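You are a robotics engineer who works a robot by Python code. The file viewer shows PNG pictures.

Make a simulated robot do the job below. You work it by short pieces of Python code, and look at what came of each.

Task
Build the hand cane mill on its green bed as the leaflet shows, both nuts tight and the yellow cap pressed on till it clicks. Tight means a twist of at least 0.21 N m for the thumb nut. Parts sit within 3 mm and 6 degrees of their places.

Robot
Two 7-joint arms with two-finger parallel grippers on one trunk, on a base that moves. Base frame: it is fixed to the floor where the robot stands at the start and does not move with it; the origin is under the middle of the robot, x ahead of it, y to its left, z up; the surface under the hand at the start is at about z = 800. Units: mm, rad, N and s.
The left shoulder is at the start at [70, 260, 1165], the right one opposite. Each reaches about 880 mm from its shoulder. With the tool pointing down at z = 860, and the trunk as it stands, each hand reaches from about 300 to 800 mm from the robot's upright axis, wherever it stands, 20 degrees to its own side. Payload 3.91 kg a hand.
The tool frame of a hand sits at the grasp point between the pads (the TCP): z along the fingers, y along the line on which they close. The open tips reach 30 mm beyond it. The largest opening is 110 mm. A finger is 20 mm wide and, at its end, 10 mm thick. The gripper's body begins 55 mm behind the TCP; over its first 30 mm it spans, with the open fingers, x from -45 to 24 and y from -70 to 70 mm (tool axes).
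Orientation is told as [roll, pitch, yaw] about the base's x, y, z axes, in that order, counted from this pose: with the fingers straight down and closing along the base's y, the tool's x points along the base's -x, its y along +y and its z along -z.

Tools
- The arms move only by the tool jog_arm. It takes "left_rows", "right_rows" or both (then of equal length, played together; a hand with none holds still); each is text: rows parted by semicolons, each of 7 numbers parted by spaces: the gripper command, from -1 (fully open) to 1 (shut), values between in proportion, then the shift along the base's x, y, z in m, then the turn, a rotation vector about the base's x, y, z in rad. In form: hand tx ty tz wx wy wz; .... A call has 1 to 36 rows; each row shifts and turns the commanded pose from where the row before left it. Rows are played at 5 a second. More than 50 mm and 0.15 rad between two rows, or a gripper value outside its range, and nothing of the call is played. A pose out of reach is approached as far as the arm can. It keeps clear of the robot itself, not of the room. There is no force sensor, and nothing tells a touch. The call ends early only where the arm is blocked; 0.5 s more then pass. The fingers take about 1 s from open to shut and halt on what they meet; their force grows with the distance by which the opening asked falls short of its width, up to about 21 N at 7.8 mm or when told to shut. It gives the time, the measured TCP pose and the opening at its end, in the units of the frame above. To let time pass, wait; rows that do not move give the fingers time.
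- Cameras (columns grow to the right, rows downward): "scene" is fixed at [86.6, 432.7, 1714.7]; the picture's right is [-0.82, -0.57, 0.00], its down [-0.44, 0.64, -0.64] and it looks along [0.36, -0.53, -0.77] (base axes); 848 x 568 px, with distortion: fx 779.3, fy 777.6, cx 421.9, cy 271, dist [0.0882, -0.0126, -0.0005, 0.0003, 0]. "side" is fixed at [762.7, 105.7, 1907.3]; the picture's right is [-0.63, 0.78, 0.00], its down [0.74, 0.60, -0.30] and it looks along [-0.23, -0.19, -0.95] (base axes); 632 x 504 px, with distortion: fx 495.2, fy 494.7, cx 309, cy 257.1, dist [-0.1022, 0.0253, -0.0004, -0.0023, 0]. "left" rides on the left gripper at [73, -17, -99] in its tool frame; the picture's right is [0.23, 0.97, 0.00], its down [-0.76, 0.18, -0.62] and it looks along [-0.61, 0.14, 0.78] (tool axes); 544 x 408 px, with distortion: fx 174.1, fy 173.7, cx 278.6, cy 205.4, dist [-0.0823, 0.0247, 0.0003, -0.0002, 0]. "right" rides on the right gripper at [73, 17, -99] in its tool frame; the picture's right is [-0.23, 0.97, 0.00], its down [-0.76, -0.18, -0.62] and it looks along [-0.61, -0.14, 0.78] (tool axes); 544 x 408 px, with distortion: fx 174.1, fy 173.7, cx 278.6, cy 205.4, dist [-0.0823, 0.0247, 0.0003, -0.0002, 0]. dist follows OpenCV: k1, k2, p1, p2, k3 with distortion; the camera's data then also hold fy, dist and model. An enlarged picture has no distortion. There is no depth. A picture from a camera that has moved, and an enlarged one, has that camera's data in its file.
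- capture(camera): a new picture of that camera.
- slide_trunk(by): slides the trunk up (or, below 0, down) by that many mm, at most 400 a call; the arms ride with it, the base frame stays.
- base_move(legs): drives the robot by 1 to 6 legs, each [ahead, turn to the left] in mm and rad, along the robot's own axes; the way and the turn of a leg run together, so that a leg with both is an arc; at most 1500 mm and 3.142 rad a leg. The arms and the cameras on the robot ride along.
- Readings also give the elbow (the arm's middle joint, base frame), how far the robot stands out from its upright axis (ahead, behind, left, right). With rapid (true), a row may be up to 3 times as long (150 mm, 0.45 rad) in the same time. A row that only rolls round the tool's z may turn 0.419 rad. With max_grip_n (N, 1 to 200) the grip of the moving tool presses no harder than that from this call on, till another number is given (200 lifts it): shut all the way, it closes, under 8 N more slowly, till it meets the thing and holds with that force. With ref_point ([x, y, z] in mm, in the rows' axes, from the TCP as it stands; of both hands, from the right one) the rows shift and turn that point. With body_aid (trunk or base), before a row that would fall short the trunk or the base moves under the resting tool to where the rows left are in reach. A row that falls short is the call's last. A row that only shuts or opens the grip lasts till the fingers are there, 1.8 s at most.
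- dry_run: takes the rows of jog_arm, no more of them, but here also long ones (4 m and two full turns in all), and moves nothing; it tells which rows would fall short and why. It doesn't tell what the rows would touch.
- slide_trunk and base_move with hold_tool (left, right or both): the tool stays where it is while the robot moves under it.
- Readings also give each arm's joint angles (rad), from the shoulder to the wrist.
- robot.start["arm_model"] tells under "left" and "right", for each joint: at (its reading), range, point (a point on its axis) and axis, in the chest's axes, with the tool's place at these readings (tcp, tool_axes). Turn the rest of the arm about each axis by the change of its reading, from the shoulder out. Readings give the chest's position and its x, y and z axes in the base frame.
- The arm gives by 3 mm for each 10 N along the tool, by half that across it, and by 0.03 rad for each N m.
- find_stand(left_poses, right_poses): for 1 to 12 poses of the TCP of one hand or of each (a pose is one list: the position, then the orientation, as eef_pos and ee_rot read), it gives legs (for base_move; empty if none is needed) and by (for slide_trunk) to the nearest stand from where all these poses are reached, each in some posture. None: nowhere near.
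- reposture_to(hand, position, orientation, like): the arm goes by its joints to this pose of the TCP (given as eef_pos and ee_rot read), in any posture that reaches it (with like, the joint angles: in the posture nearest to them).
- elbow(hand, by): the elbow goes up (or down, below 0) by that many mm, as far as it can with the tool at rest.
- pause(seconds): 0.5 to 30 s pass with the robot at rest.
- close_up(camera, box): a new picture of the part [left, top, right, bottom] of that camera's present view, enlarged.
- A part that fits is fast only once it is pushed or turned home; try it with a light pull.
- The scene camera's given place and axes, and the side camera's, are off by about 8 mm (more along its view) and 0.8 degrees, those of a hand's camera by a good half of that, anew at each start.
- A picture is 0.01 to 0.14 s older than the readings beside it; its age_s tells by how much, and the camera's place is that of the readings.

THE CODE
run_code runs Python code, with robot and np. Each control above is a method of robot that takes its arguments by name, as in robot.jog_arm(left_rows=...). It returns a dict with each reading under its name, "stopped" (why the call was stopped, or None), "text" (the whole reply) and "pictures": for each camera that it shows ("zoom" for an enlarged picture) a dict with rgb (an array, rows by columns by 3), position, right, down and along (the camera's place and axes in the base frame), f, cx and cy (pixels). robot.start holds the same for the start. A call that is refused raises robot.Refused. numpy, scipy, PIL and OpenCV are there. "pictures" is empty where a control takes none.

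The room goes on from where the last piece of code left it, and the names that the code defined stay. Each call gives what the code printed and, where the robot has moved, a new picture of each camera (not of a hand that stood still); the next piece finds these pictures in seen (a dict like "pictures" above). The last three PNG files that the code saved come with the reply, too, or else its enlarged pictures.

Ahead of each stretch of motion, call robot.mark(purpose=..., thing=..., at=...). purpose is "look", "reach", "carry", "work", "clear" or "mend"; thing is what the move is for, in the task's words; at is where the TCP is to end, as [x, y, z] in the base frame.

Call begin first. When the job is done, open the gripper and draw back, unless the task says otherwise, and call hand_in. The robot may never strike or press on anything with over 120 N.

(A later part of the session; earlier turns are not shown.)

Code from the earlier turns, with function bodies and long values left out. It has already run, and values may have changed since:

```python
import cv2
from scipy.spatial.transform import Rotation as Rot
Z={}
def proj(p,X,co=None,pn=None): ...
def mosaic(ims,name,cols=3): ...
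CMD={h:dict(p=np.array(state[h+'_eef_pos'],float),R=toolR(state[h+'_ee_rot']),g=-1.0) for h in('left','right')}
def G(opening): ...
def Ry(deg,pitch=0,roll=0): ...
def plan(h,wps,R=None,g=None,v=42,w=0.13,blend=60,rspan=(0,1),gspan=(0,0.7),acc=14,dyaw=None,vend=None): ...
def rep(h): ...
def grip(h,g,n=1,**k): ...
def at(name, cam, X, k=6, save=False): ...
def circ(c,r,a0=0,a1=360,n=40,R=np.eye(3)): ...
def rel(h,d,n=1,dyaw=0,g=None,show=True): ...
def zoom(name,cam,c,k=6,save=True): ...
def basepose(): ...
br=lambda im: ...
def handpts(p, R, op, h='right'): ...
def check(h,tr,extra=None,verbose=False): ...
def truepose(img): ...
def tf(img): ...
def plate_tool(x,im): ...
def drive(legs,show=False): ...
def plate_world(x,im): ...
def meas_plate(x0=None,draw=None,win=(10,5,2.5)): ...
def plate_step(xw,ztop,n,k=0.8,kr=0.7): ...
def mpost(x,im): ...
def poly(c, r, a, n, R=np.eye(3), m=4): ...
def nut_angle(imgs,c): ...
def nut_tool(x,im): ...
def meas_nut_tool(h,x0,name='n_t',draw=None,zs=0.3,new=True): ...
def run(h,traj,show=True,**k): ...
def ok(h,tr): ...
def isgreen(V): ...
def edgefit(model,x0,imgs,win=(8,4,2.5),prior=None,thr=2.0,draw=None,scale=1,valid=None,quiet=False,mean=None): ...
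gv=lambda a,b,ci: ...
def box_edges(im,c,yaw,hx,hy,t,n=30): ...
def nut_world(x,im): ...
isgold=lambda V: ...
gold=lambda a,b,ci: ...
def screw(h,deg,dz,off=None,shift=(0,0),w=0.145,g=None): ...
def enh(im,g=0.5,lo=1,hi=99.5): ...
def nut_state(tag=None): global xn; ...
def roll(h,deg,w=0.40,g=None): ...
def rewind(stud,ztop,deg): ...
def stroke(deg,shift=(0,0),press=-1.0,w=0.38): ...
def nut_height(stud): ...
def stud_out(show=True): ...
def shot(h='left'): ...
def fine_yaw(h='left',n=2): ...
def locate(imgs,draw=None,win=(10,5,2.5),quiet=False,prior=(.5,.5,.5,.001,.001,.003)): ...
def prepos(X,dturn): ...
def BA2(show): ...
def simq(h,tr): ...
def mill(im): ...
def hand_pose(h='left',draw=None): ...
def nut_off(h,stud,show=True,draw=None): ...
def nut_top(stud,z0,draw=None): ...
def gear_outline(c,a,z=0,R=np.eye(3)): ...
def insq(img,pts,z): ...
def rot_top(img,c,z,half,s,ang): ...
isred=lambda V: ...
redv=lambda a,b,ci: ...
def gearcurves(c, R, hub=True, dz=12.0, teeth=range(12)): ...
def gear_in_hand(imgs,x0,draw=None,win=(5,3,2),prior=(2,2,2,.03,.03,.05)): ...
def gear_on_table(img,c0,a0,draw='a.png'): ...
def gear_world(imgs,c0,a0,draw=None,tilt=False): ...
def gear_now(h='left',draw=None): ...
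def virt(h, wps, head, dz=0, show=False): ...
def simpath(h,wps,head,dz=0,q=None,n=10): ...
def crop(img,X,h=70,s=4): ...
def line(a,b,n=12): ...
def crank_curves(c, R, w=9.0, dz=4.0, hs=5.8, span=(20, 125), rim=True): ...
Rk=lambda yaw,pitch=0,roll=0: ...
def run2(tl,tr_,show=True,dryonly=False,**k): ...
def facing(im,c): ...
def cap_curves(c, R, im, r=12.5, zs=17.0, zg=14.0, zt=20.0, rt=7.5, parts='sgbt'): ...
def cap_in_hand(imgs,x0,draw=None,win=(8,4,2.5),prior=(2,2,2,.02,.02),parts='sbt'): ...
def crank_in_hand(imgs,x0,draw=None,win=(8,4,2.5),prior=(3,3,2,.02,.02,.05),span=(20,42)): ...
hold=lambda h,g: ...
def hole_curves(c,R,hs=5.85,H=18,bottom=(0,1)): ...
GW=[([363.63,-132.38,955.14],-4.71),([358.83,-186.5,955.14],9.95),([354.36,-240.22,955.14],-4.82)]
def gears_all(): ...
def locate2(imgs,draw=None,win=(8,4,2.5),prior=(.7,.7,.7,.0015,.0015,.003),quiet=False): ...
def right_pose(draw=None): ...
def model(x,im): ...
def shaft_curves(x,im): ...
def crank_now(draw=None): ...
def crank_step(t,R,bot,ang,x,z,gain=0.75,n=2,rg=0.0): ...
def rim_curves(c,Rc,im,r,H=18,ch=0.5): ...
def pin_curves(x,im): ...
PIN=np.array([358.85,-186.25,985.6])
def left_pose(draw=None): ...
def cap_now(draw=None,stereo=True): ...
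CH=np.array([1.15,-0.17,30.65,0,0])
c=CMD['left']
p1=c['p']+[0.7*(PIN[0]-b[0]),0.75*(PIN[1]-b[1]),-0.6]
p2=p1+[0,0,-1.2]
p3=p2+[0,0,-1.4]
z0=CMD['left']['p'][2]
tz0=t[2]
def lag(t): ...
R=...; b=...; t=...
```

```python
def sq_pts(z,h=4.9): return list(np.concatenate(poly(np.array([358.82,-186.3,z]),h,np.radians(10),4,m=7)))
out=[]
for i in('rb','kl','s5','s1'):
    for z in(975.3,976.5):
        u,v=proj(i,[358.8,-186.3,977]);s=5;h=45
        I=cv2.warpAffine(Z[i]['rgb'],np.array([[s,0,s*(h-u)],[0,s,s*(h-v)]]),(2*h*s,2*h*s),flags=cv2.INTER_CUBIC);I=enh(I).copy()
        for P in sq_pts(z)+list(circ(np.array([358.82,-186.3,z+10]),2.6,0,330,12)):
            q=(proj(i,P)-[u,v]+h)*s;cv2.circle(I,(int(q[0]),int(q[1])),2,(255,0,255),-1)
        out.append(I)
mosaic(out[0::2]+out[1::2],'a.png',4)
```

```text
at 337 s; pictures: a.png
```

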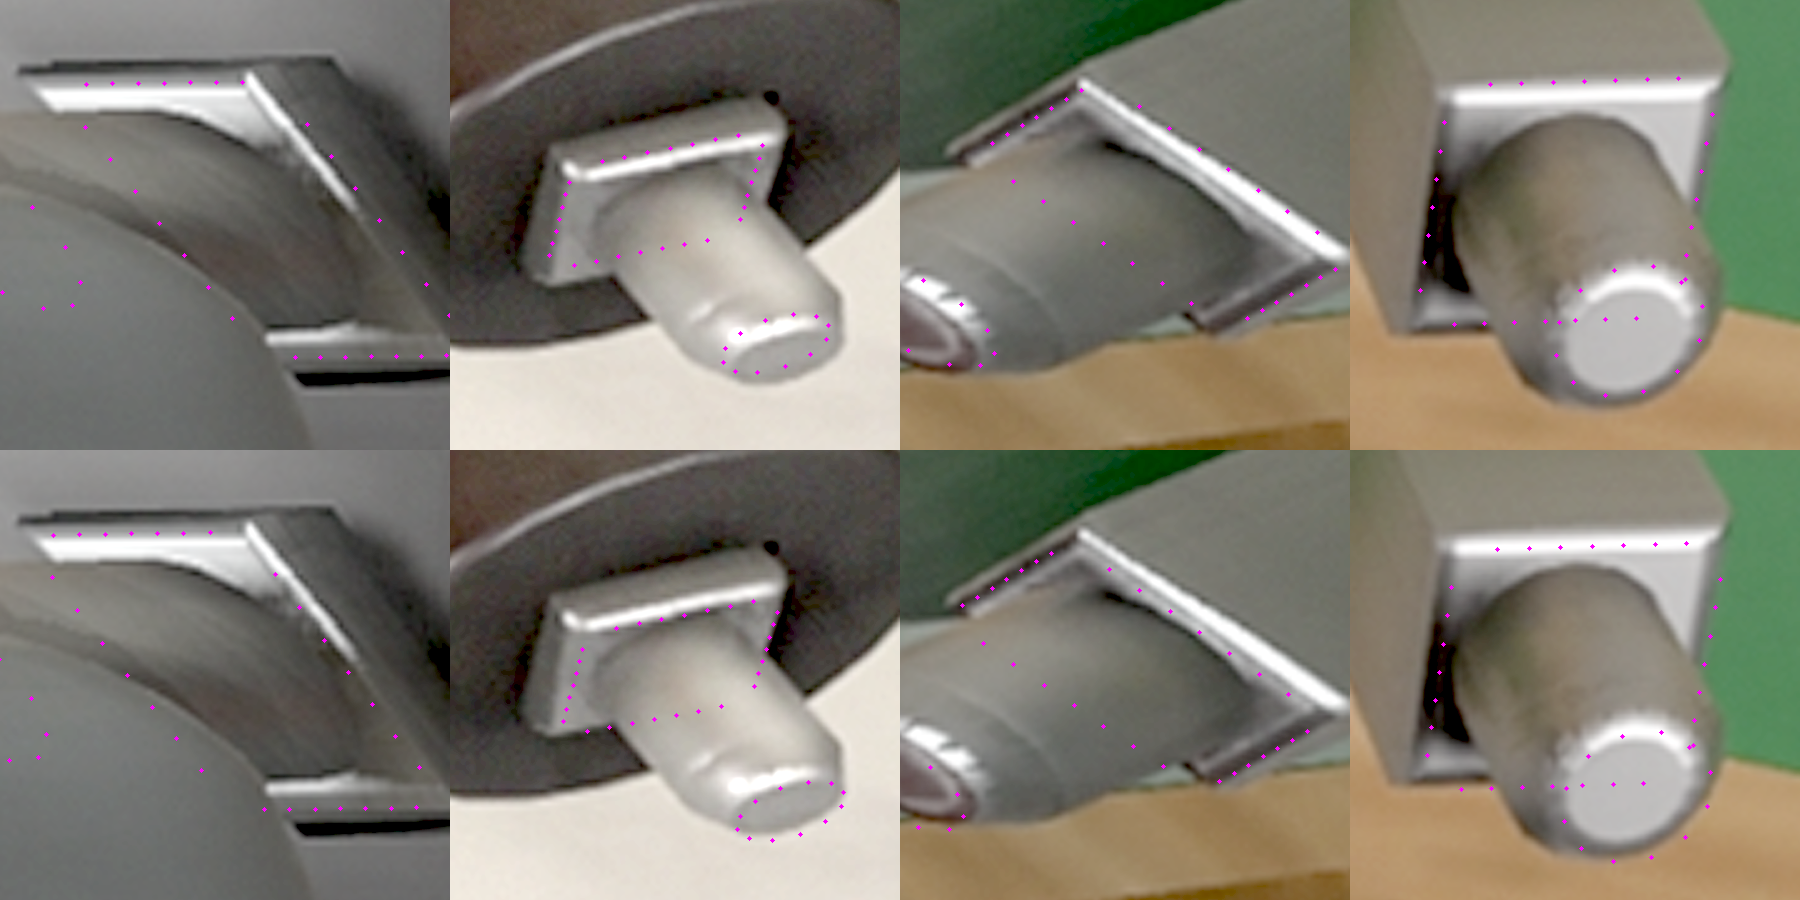

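```python
Z['cr_prev']=Z['cr'];Z['ch_prev']=Z['ch']
rel('left',[0,0,-3],n=2)
t,R,b,x=cap_now();lag(t)
mosaic([Z['ch_prev']['rgb'],Z['ch']['rgb'],Z['cr_prev']['rgb'],Z['cr']['rgb']],'a.png',2)
```

```text
left t 337.6 pos [356.1, -185.5, 1003.6] rpy [ -0.23   0.57 167.7 ] open 25.1 err [-2.1  1.5  7.7] [ 0.1  -0.61 -0.29] q [1.974, 0.105, -1.915, 2.447, -1.086, 0.04, 0.948] elb [527.9, -71.1, 1381.8] chest [27.7, -129.5, 1241.2]
located [ 357.54 -186.32 1004.63] [ -0.21   0.56 167.74] corr [ 1.44 -0.82  1.03] [-0.02  0.02  0.03]
cap bottom in hand [ 1.75  0.09 28.71] [-1.5  -3.88]
cap bottom in hand [ 0.81  0.12 28.04] [-1.93 -7.27]
cap bottom [ 358.6  -186.56  976.6 ] by grip model [ 359.02 -186.35  974.  ]
commanded -19.0 moved -10.48 lag 8.52
at 338 s; pictures: scene, side, a.png
```

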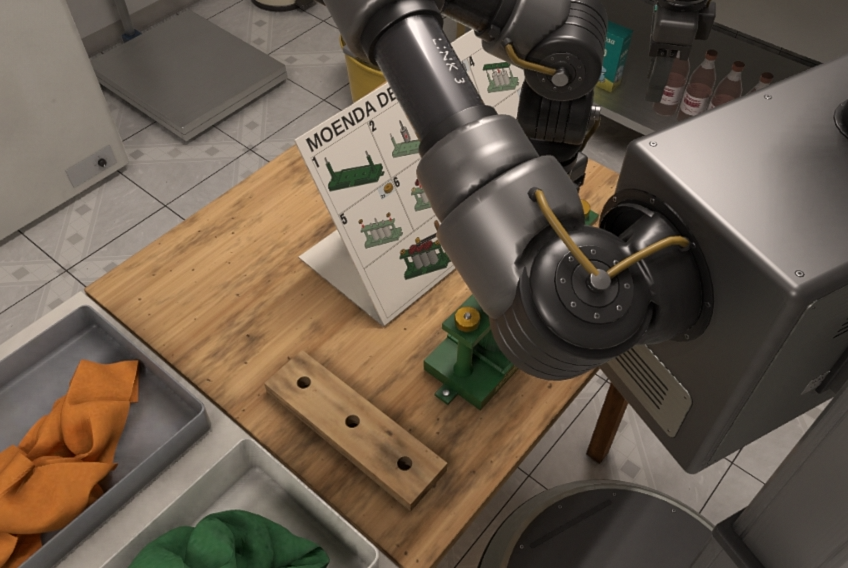

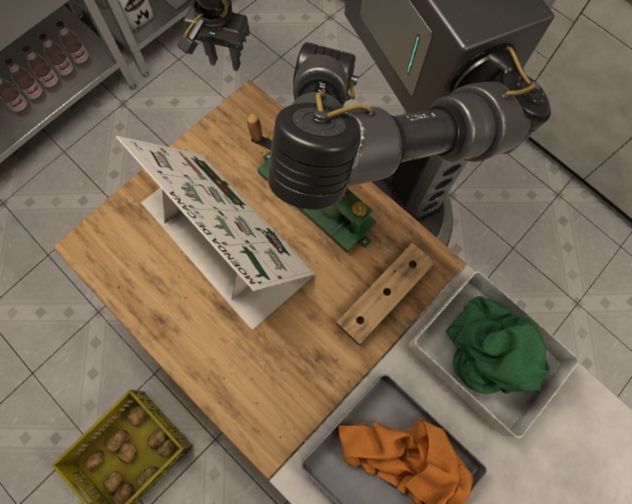

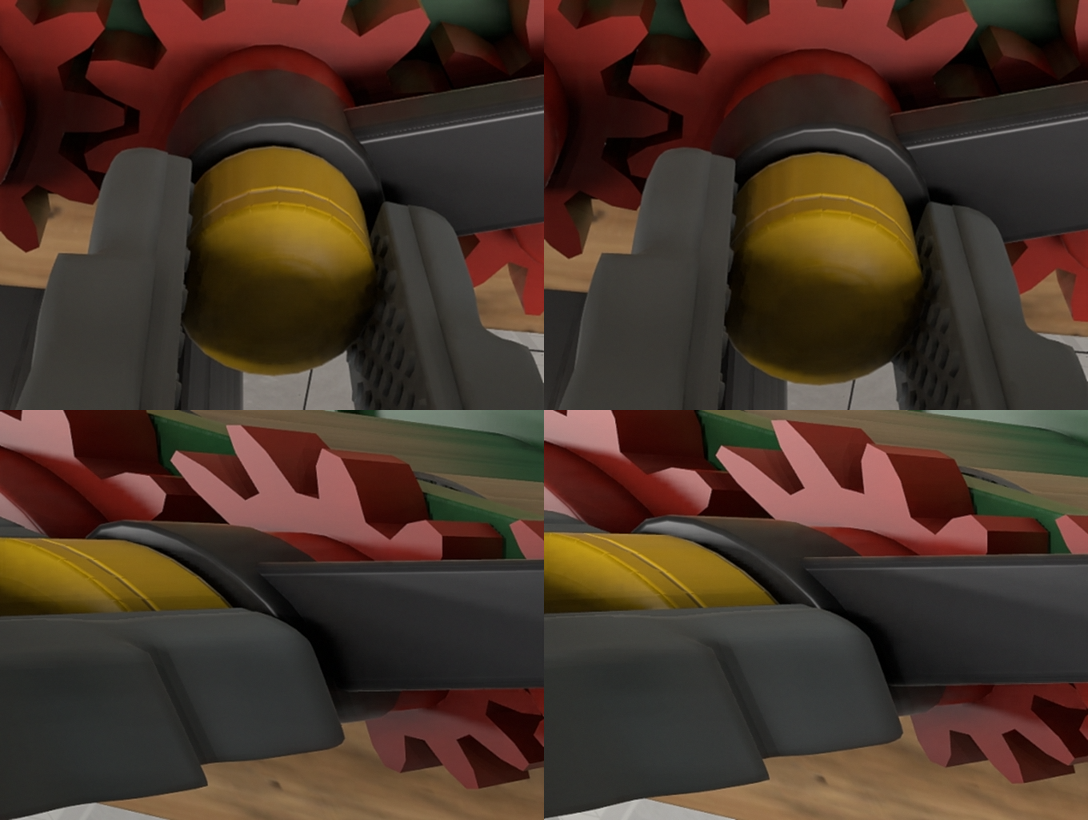

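```python
robot.mark(purpose='work',thing='yellow cap (light pull to check it holds)',at=[357.6,-186.3,1005.5])
Z['cr_prev']=Z['cr'];Z['ch_prev']=Z['ch'];tp=t.copy()
rel('left',[0,0,11.2],n=4)
t,R=left_pose();lag(t);print('hand rose',(t-tp).round(2))
zoom('ch','left',[285,175],k=6,save=False);at('cr','right',[359,-186,985],k=6)
mosaic([Z['ch_prev']['rgb'],Z['ch']['rgb'],Z['cr_prev']['rgb'],Z['cr']['rgb']],'a.png',2)
```

```text
left t 338.6 pos [356.5, -185.7, 1003.7] rpy [ -0.17   0.11 167.7 ] open 24.6 err [-1.7  1.3 -3.4] [ 0.14 -0.15 -0.3 ] q [1.976, 0.108, -1.913, 2.45, -1.084, 0.044, 0.949] elb [527.7, -69.6, 1379.5] chest [29.3, -129.5, 1240.5]
located [ 357.93 -186.41 1004.64] [ -0.14   0.23 167.77] corr [ 1.43 -0.71  0.94] [-0.06 -0.11  0.06]
commanded -7.8 moved -10.47 lag -2.67
hand rose [ 0.38 -0.1   0.01]
at 339 s; pictures: scene, side, a.png
```

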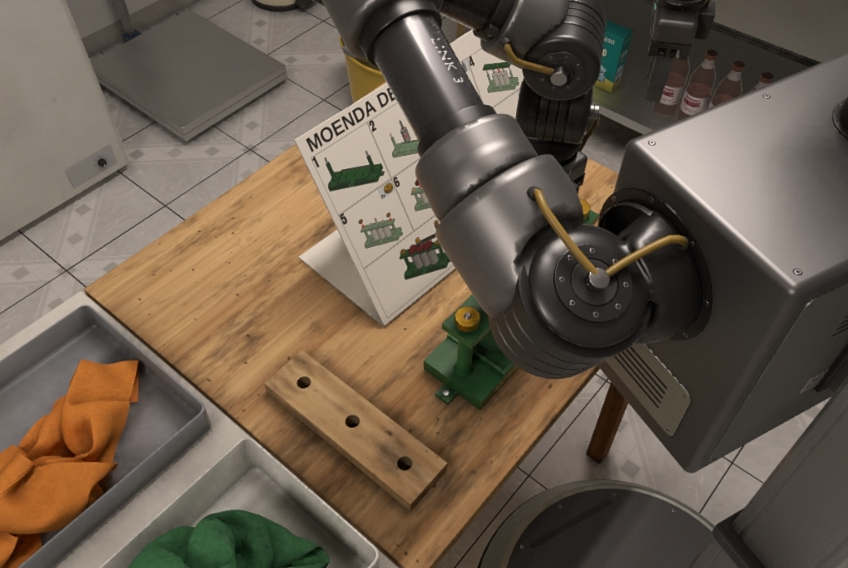

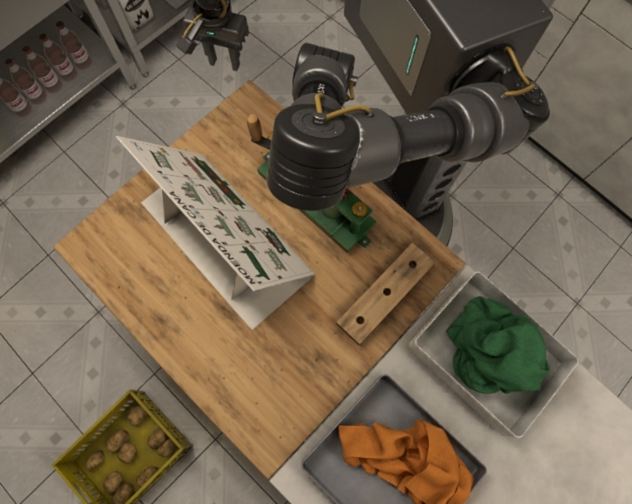

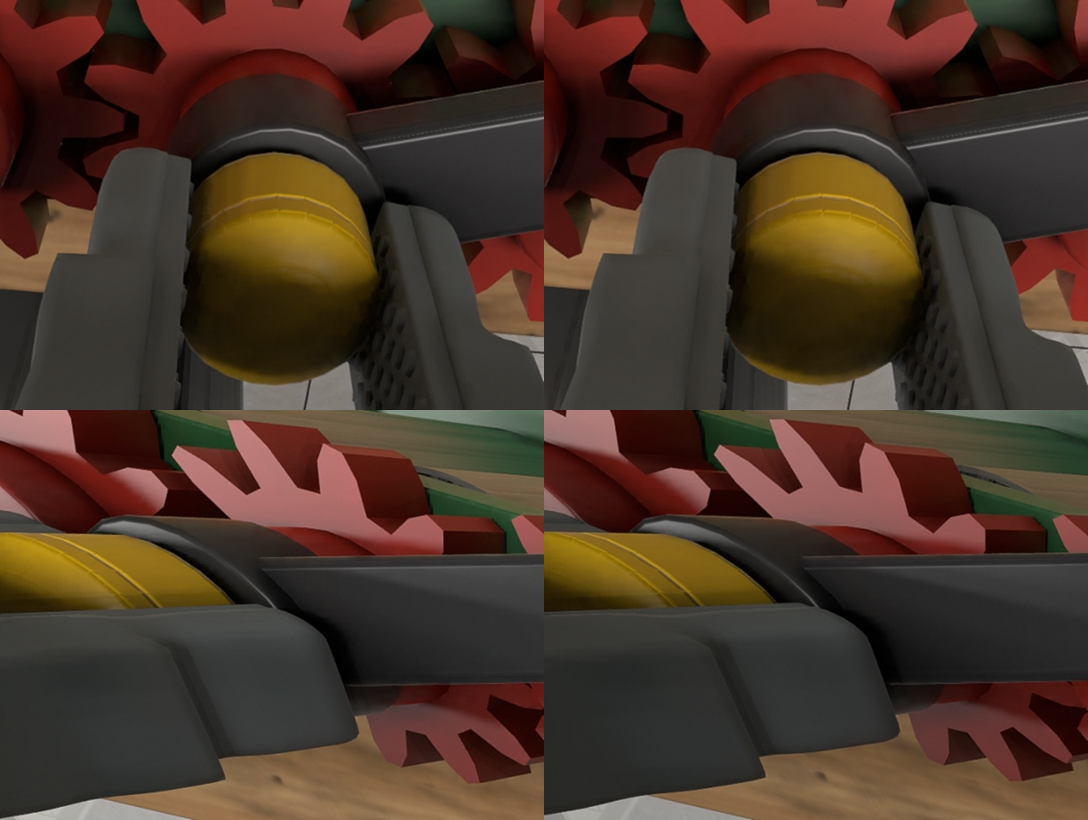

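```python
robot.mark(purpose='clear',thing='yellow cap',at=[525,15,1075])
grip('left',G(42))
t,R=left_pose();CMD['left']['p']=t.copy();CMD['left']['R']=R.copy()
zoom('fin0','left',[285,175],k=6,save=False)
tr=plan('left',[t+[0,0,48],[475,-125,1068],[525,15,1075]],R=Ry(158),rspan=(0.25,1),blend=[18,70],v=36,acc=11)
check('left',tr);assert ok('left',tr)
run('left',tr)
at('f1','side',[362,-200,960],k=5,save=True)
at('f2','left',[362,-200,940],k=3,save=True)
at('f3','right',[362,-200,965],k=4,save=True)
```

```text
left t 339.5 pos [357.7, -187.3, 1007.1] rpy [ -0.23   0.23 167.88] open 41.9 err [-0.5 -0.3  0. ] [ 0.18 -0.27 -0.12] q [1.979, 0.11, -1.909, 2.45, -1.084, 0.049, 0.948] elb [528.5, -70.9, 1382.2] chest [29.1, -129.3, 1240.9]
located [ 357.97 -186.32 1006.81] [ -0.25   0.2  167.73] corr [ 0.27  0.98 -0.29] [ 0.02  0.03 -0.14]
hand-leaflet 112 arm axis-leaflet 178
13 every row is in reach
left t 342.6 pos [523.3, 14.1, 1076.5] rpy [  0.11  -0.11 158.14] open 41.9 err [-1.7 -0.9  1.5] [-0.06  0.15  0.14] q [2.243, 0.953, -2.084, 2.374, -1.335, 0.3, -0.145] elb [509.1, 251.0, 1384.3] chest [28.8, -130.2, 1242.3]
at 343 s; pictures: scene, left, side, f1.png, f2.png, f3.png
```

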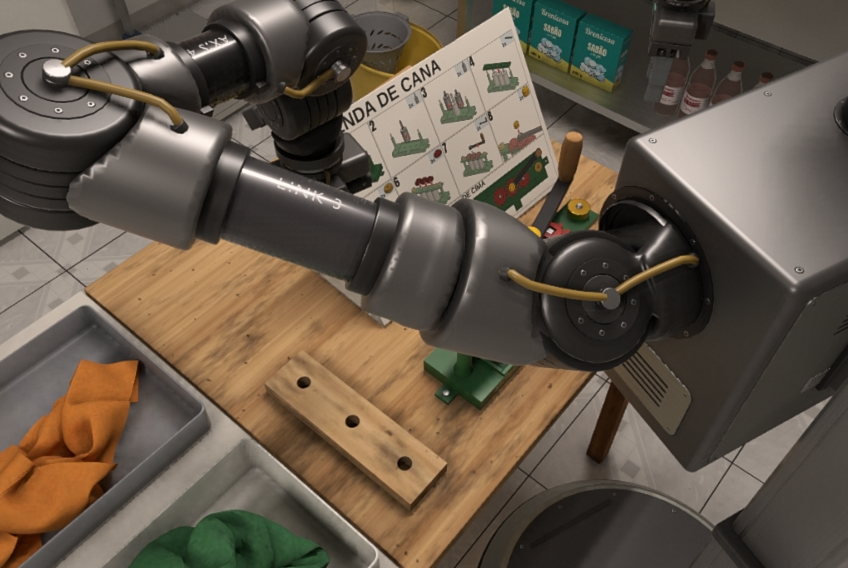

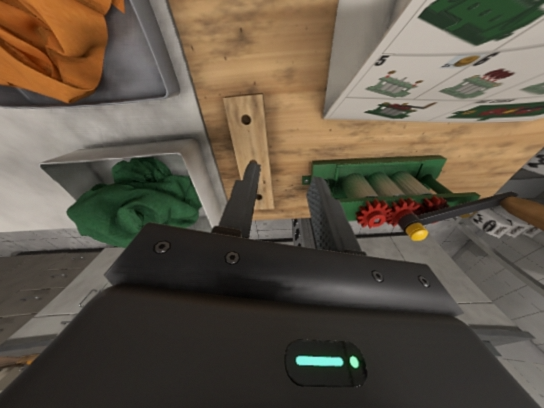

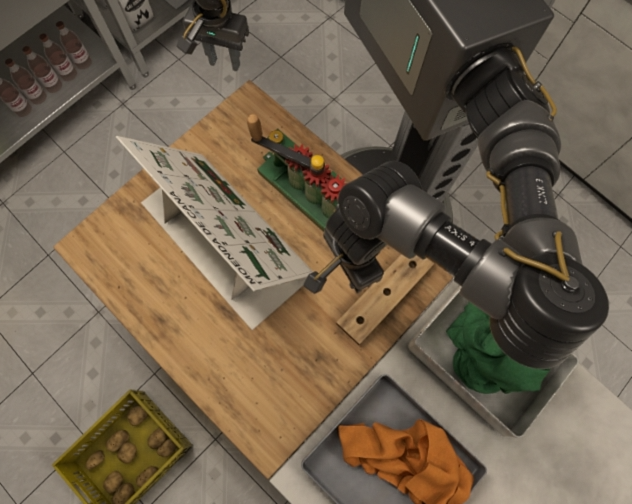

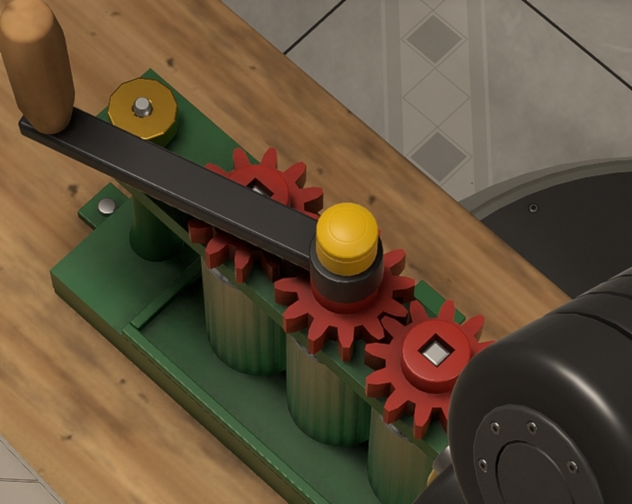

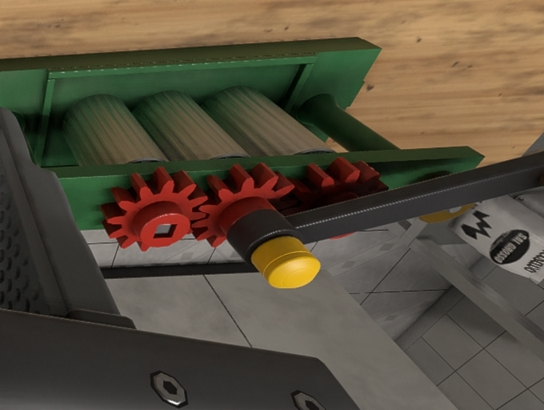

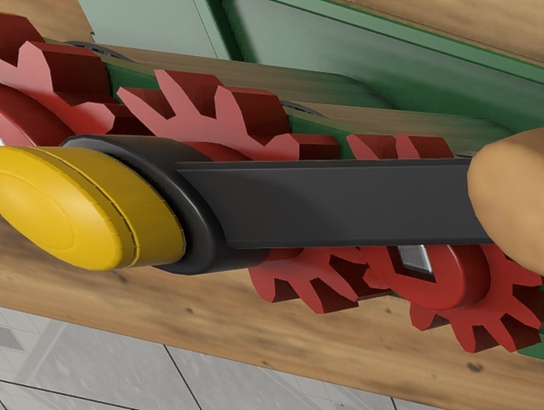

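```python
at('la','left',[360,-186,900],k=3);at('lb','left',[360,-186,965],k=6);locate2(['la','lb'])
at('f3b','right',[359,-186,985],k=6);at('f1b','side',[362,-200,975],k=6)
for c0,a0 in GW: gear_world(['f1b','lb','f3'],c0,a0)
xc=edgefit(lambda x,im:cap_curves(x[:3],Rot.from_rotvec([x[3],x[4],0]).as_matrix(),im,12.85,15.9,zt=20.1,rt=8,parts='sbt'),[358.8,-186.3,976.5,0,0],['f1b','lb','f3b'],win=(5,3,2),prior=[1,1,1.5,.02,.02],thr=1.5,valid=gold,draw='a.png');print(np.degrees(xc[3:]))
xk=edgefit(lambda x,im:crank_curves(np.r_[358.85,-186.3,x[0]],Rk(x[1],x[2]),9.5,4.6,span=(25,120),rim=False)[4:],[973.6,np.radians(-80),0.02],['f1b','lb','f3','la'],win=(6,3,2),prior=[1,.05,.05]);print('crank dir, droop',np.degrees(xk[1:]))
zoom('lf1','scene',[515,140],k=6,save=False);zoom('lf2','scene',[510,185],k=6,save=False)
mosaic([Z['lf1']['rgb'],Z['lf2']['rgb']],'b.png',2)
print([k for k in Z if k.startswith(('lf','leaf','L'))])
```

```text
located [ 523.86   14.26 1075.79] [  0.14  -0.18 158.01] corr [ 0.56  0.16 -0.71] [ 0.    0.07 -0.13]
gear [ 363.58 -132.58  954.98] -4.68
gear [ 358.8  -186.7   955.03] 10.41
gear [ 354.47 -240.46  955.  ] -4.73
fit [ 358.96 -186.26  976.14    0.02    0.01] n 196 med 0.52
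[1.10551911 0.33756127]
fit [974.04  -1.4    0.06] n 64 med 0.38
crank dir, droop [-80.44812858   3.60412689]
['lf1', 'lf2']
at 343 s; pictures: a.png, b.png
```

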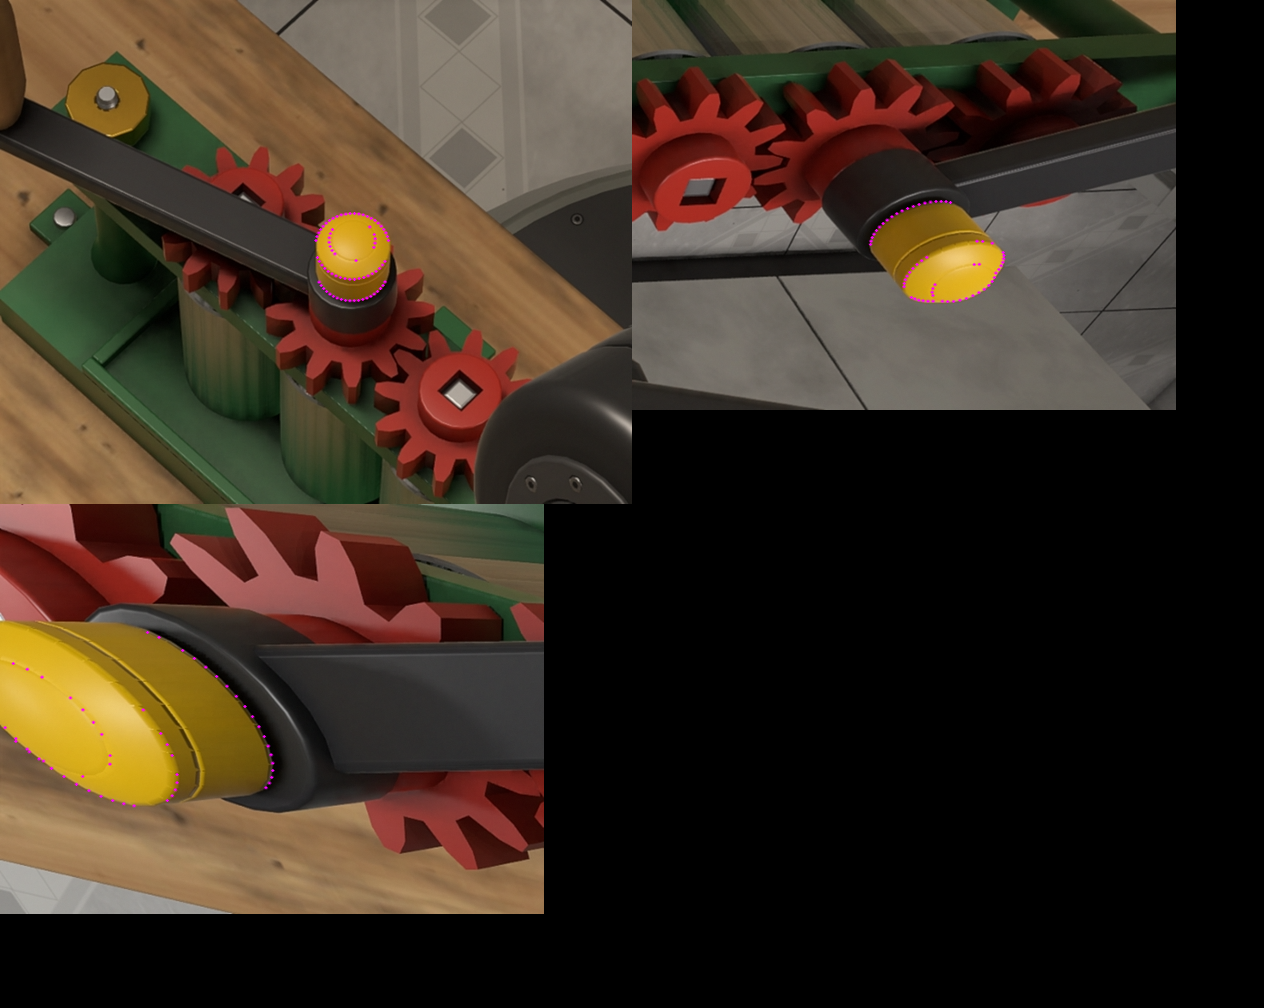

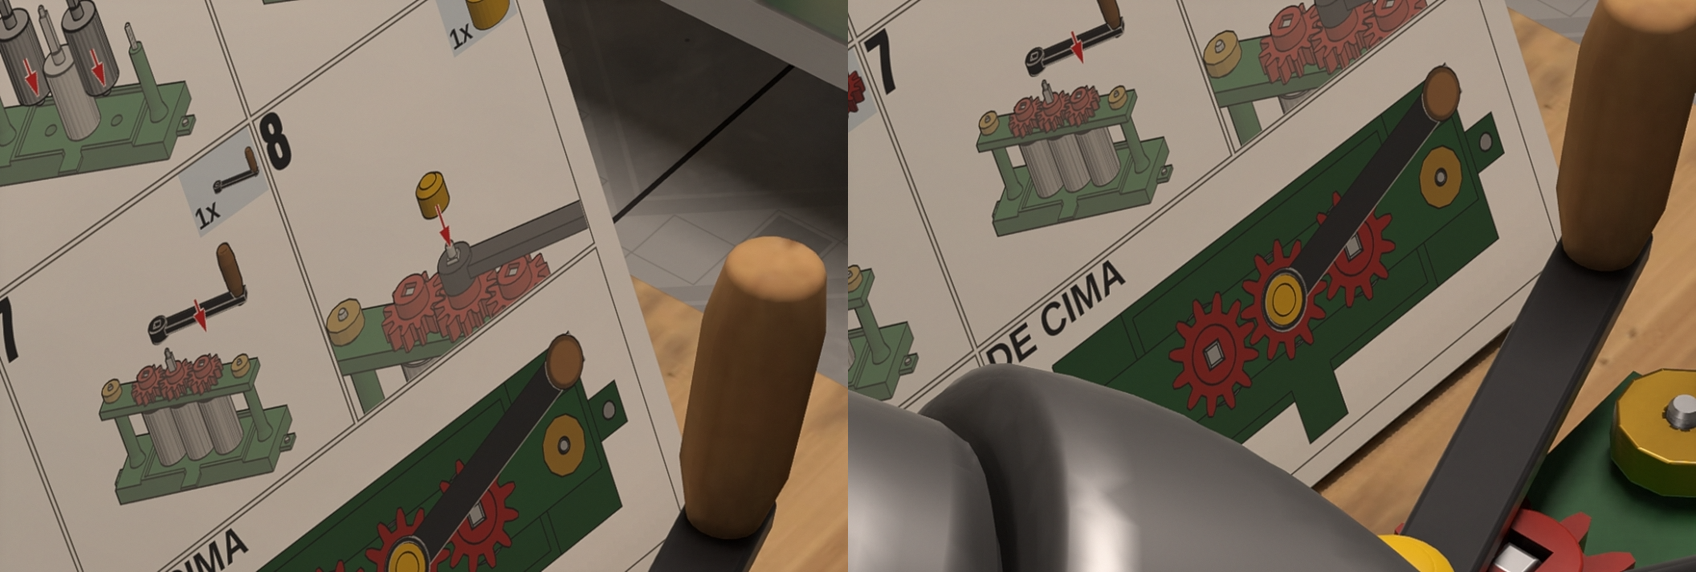

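```python
Hh=np.array([384.6,-336,1032])
for n,c in(('h1','scene'),('h2','side'),('h3','right')): at(n,c,Hh,k=6)
xh=edgefit(lambda x,im:[circ(x[:3],x[3],0,350,30)],[384.6,-336,1032,9.0],['h1','h2','h3'],win=(20,10,5,2.5),prior=[4,4,5,.7],thr=1.5,draw='a.png')
d=xh[:3]-[358.85,-186.3,955.9];r=np.hypot(*d[:2])
print('dir',np.degrees(np.arctan2(d[1],d[0])),'r',r,'dz',d[2],'droop',np.degrees(np.arctan2(85.3,147.8)-np.arctan2(d[2],r)))
at('n1','scene',[370,-62,940],k=6);at('n2','side',[348,-311,940],k=6);at('n3','right',[348,-311,940],k=6)
mosaic([Z['n2']['rgb'],Z['n3']['rgb']],'b.png',2)
rep('left');rep('right')
```

```text
fit [ 384.9  -335.44 1034.26   10.87] n 73 med 0.41
dir -80.09279757194861 r 151.39459356538285 dz 78.3583795085209 droop 2.6255372977388776
left t 342.6 pos [523.3, 14.1, 1076.5] rpy [  0.11  -0.11 158.14] open 41.9 err [-1.7 -0.9  1.5] [-0.06  0.15  0.14] q [2.243, 0.953, -2.084, 2.374, -1.335, 0.3, -0.145] elb [509.1, 251.0, 1384.3] chest [28.8, -130.2, 1242.3]
right t 342.6 pos [333.4, -451.9, 1091.5] rpy [   0.11   -0.06 -157.74] open 39.7 err [-1.6 -1.9 -0.5] [-0.13  0.01  0.26] q [2.138, 0.412, -1.906, 2.222, -1.182, 0.356, -0.618] elb [198.6, -642.9, 1427.1] chest [28.8, -130.2, 1242.3]
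at 343 s; pictures: a.png, b.png
```

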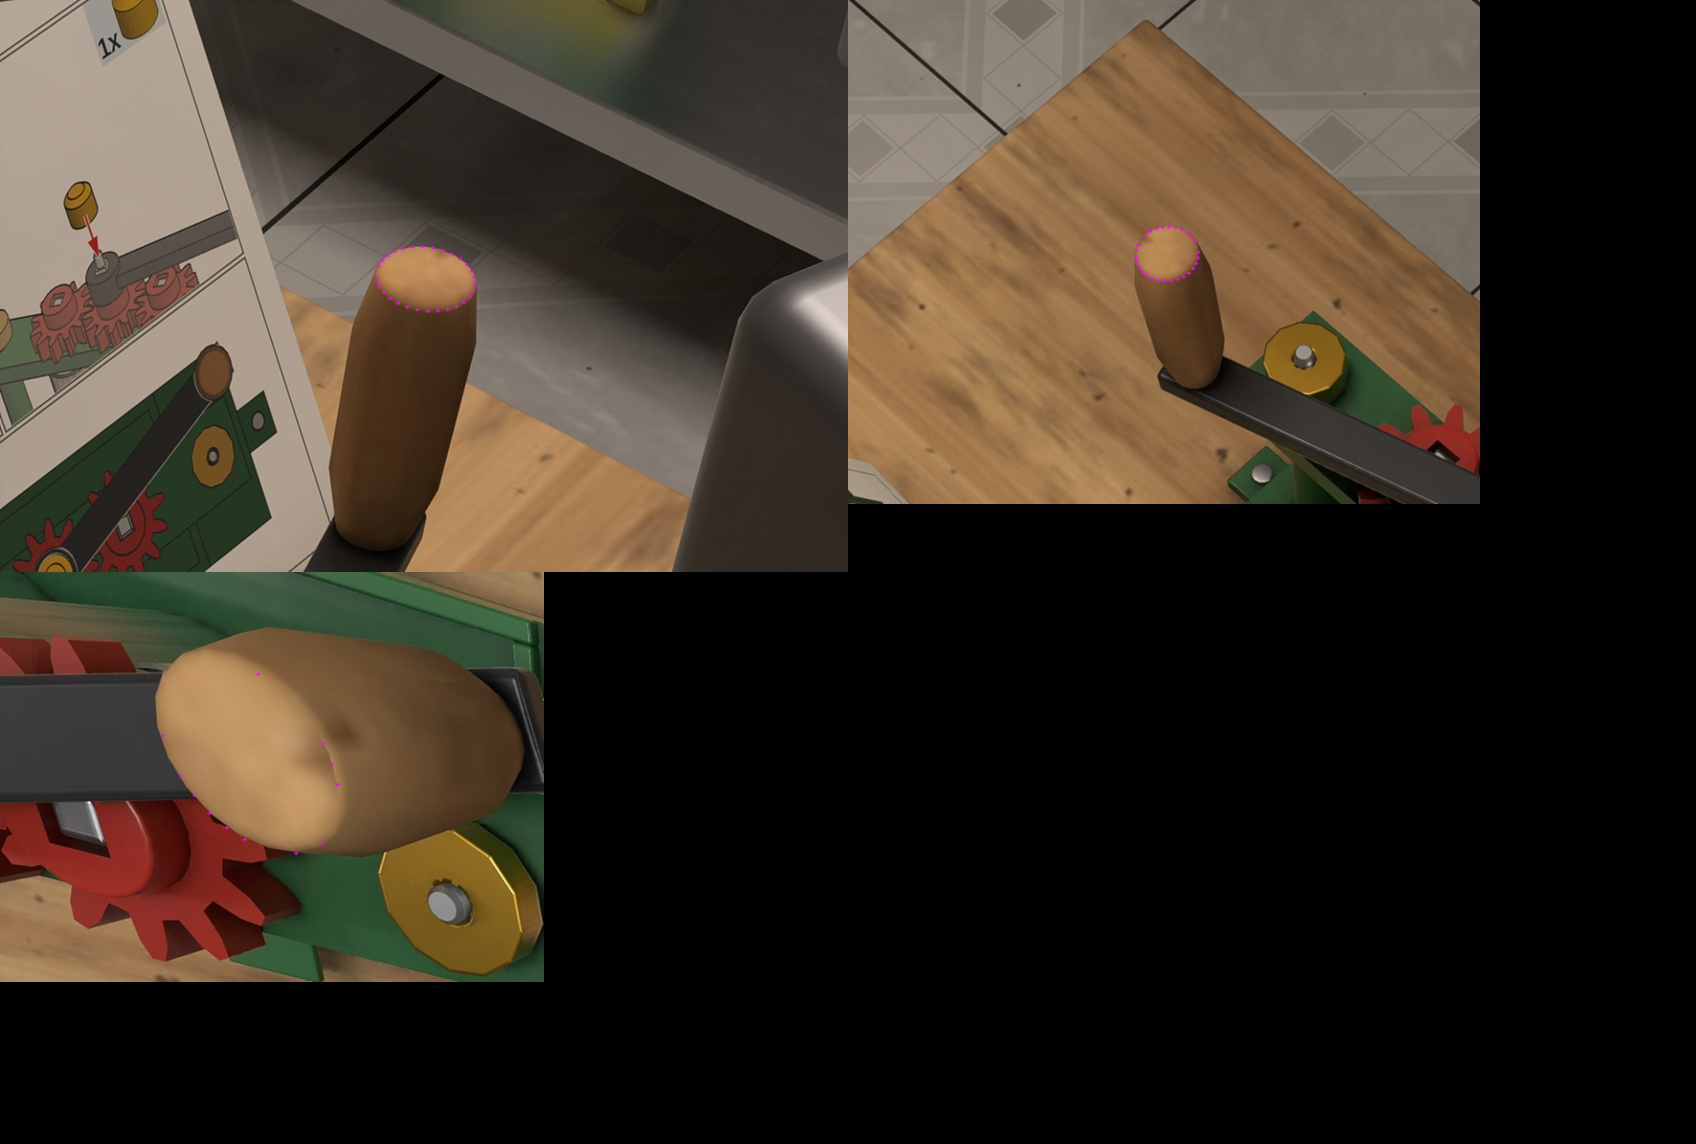

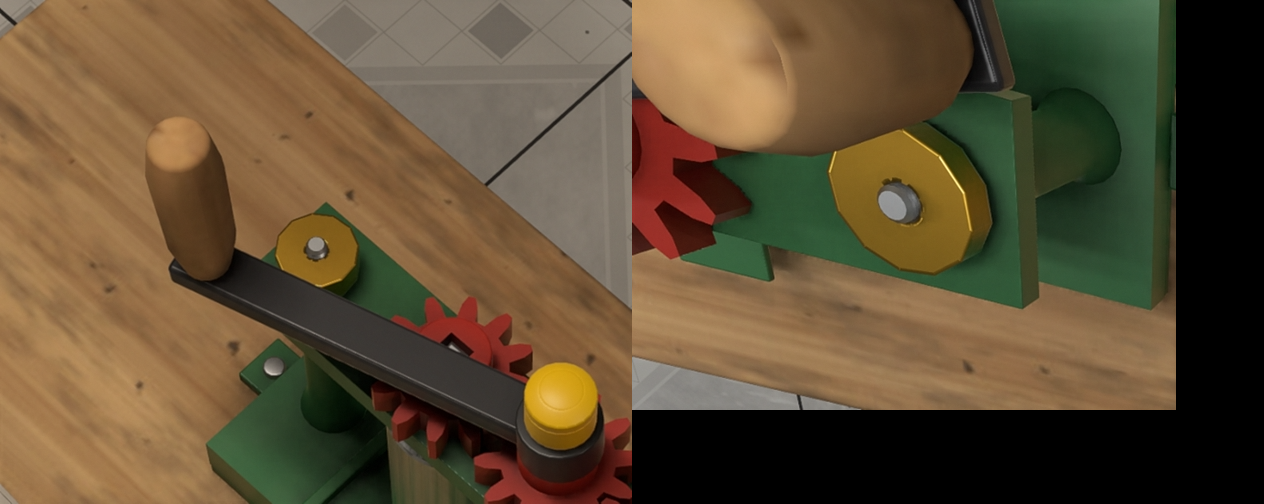

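Request:
hand_in()

```text
Handed in.
```

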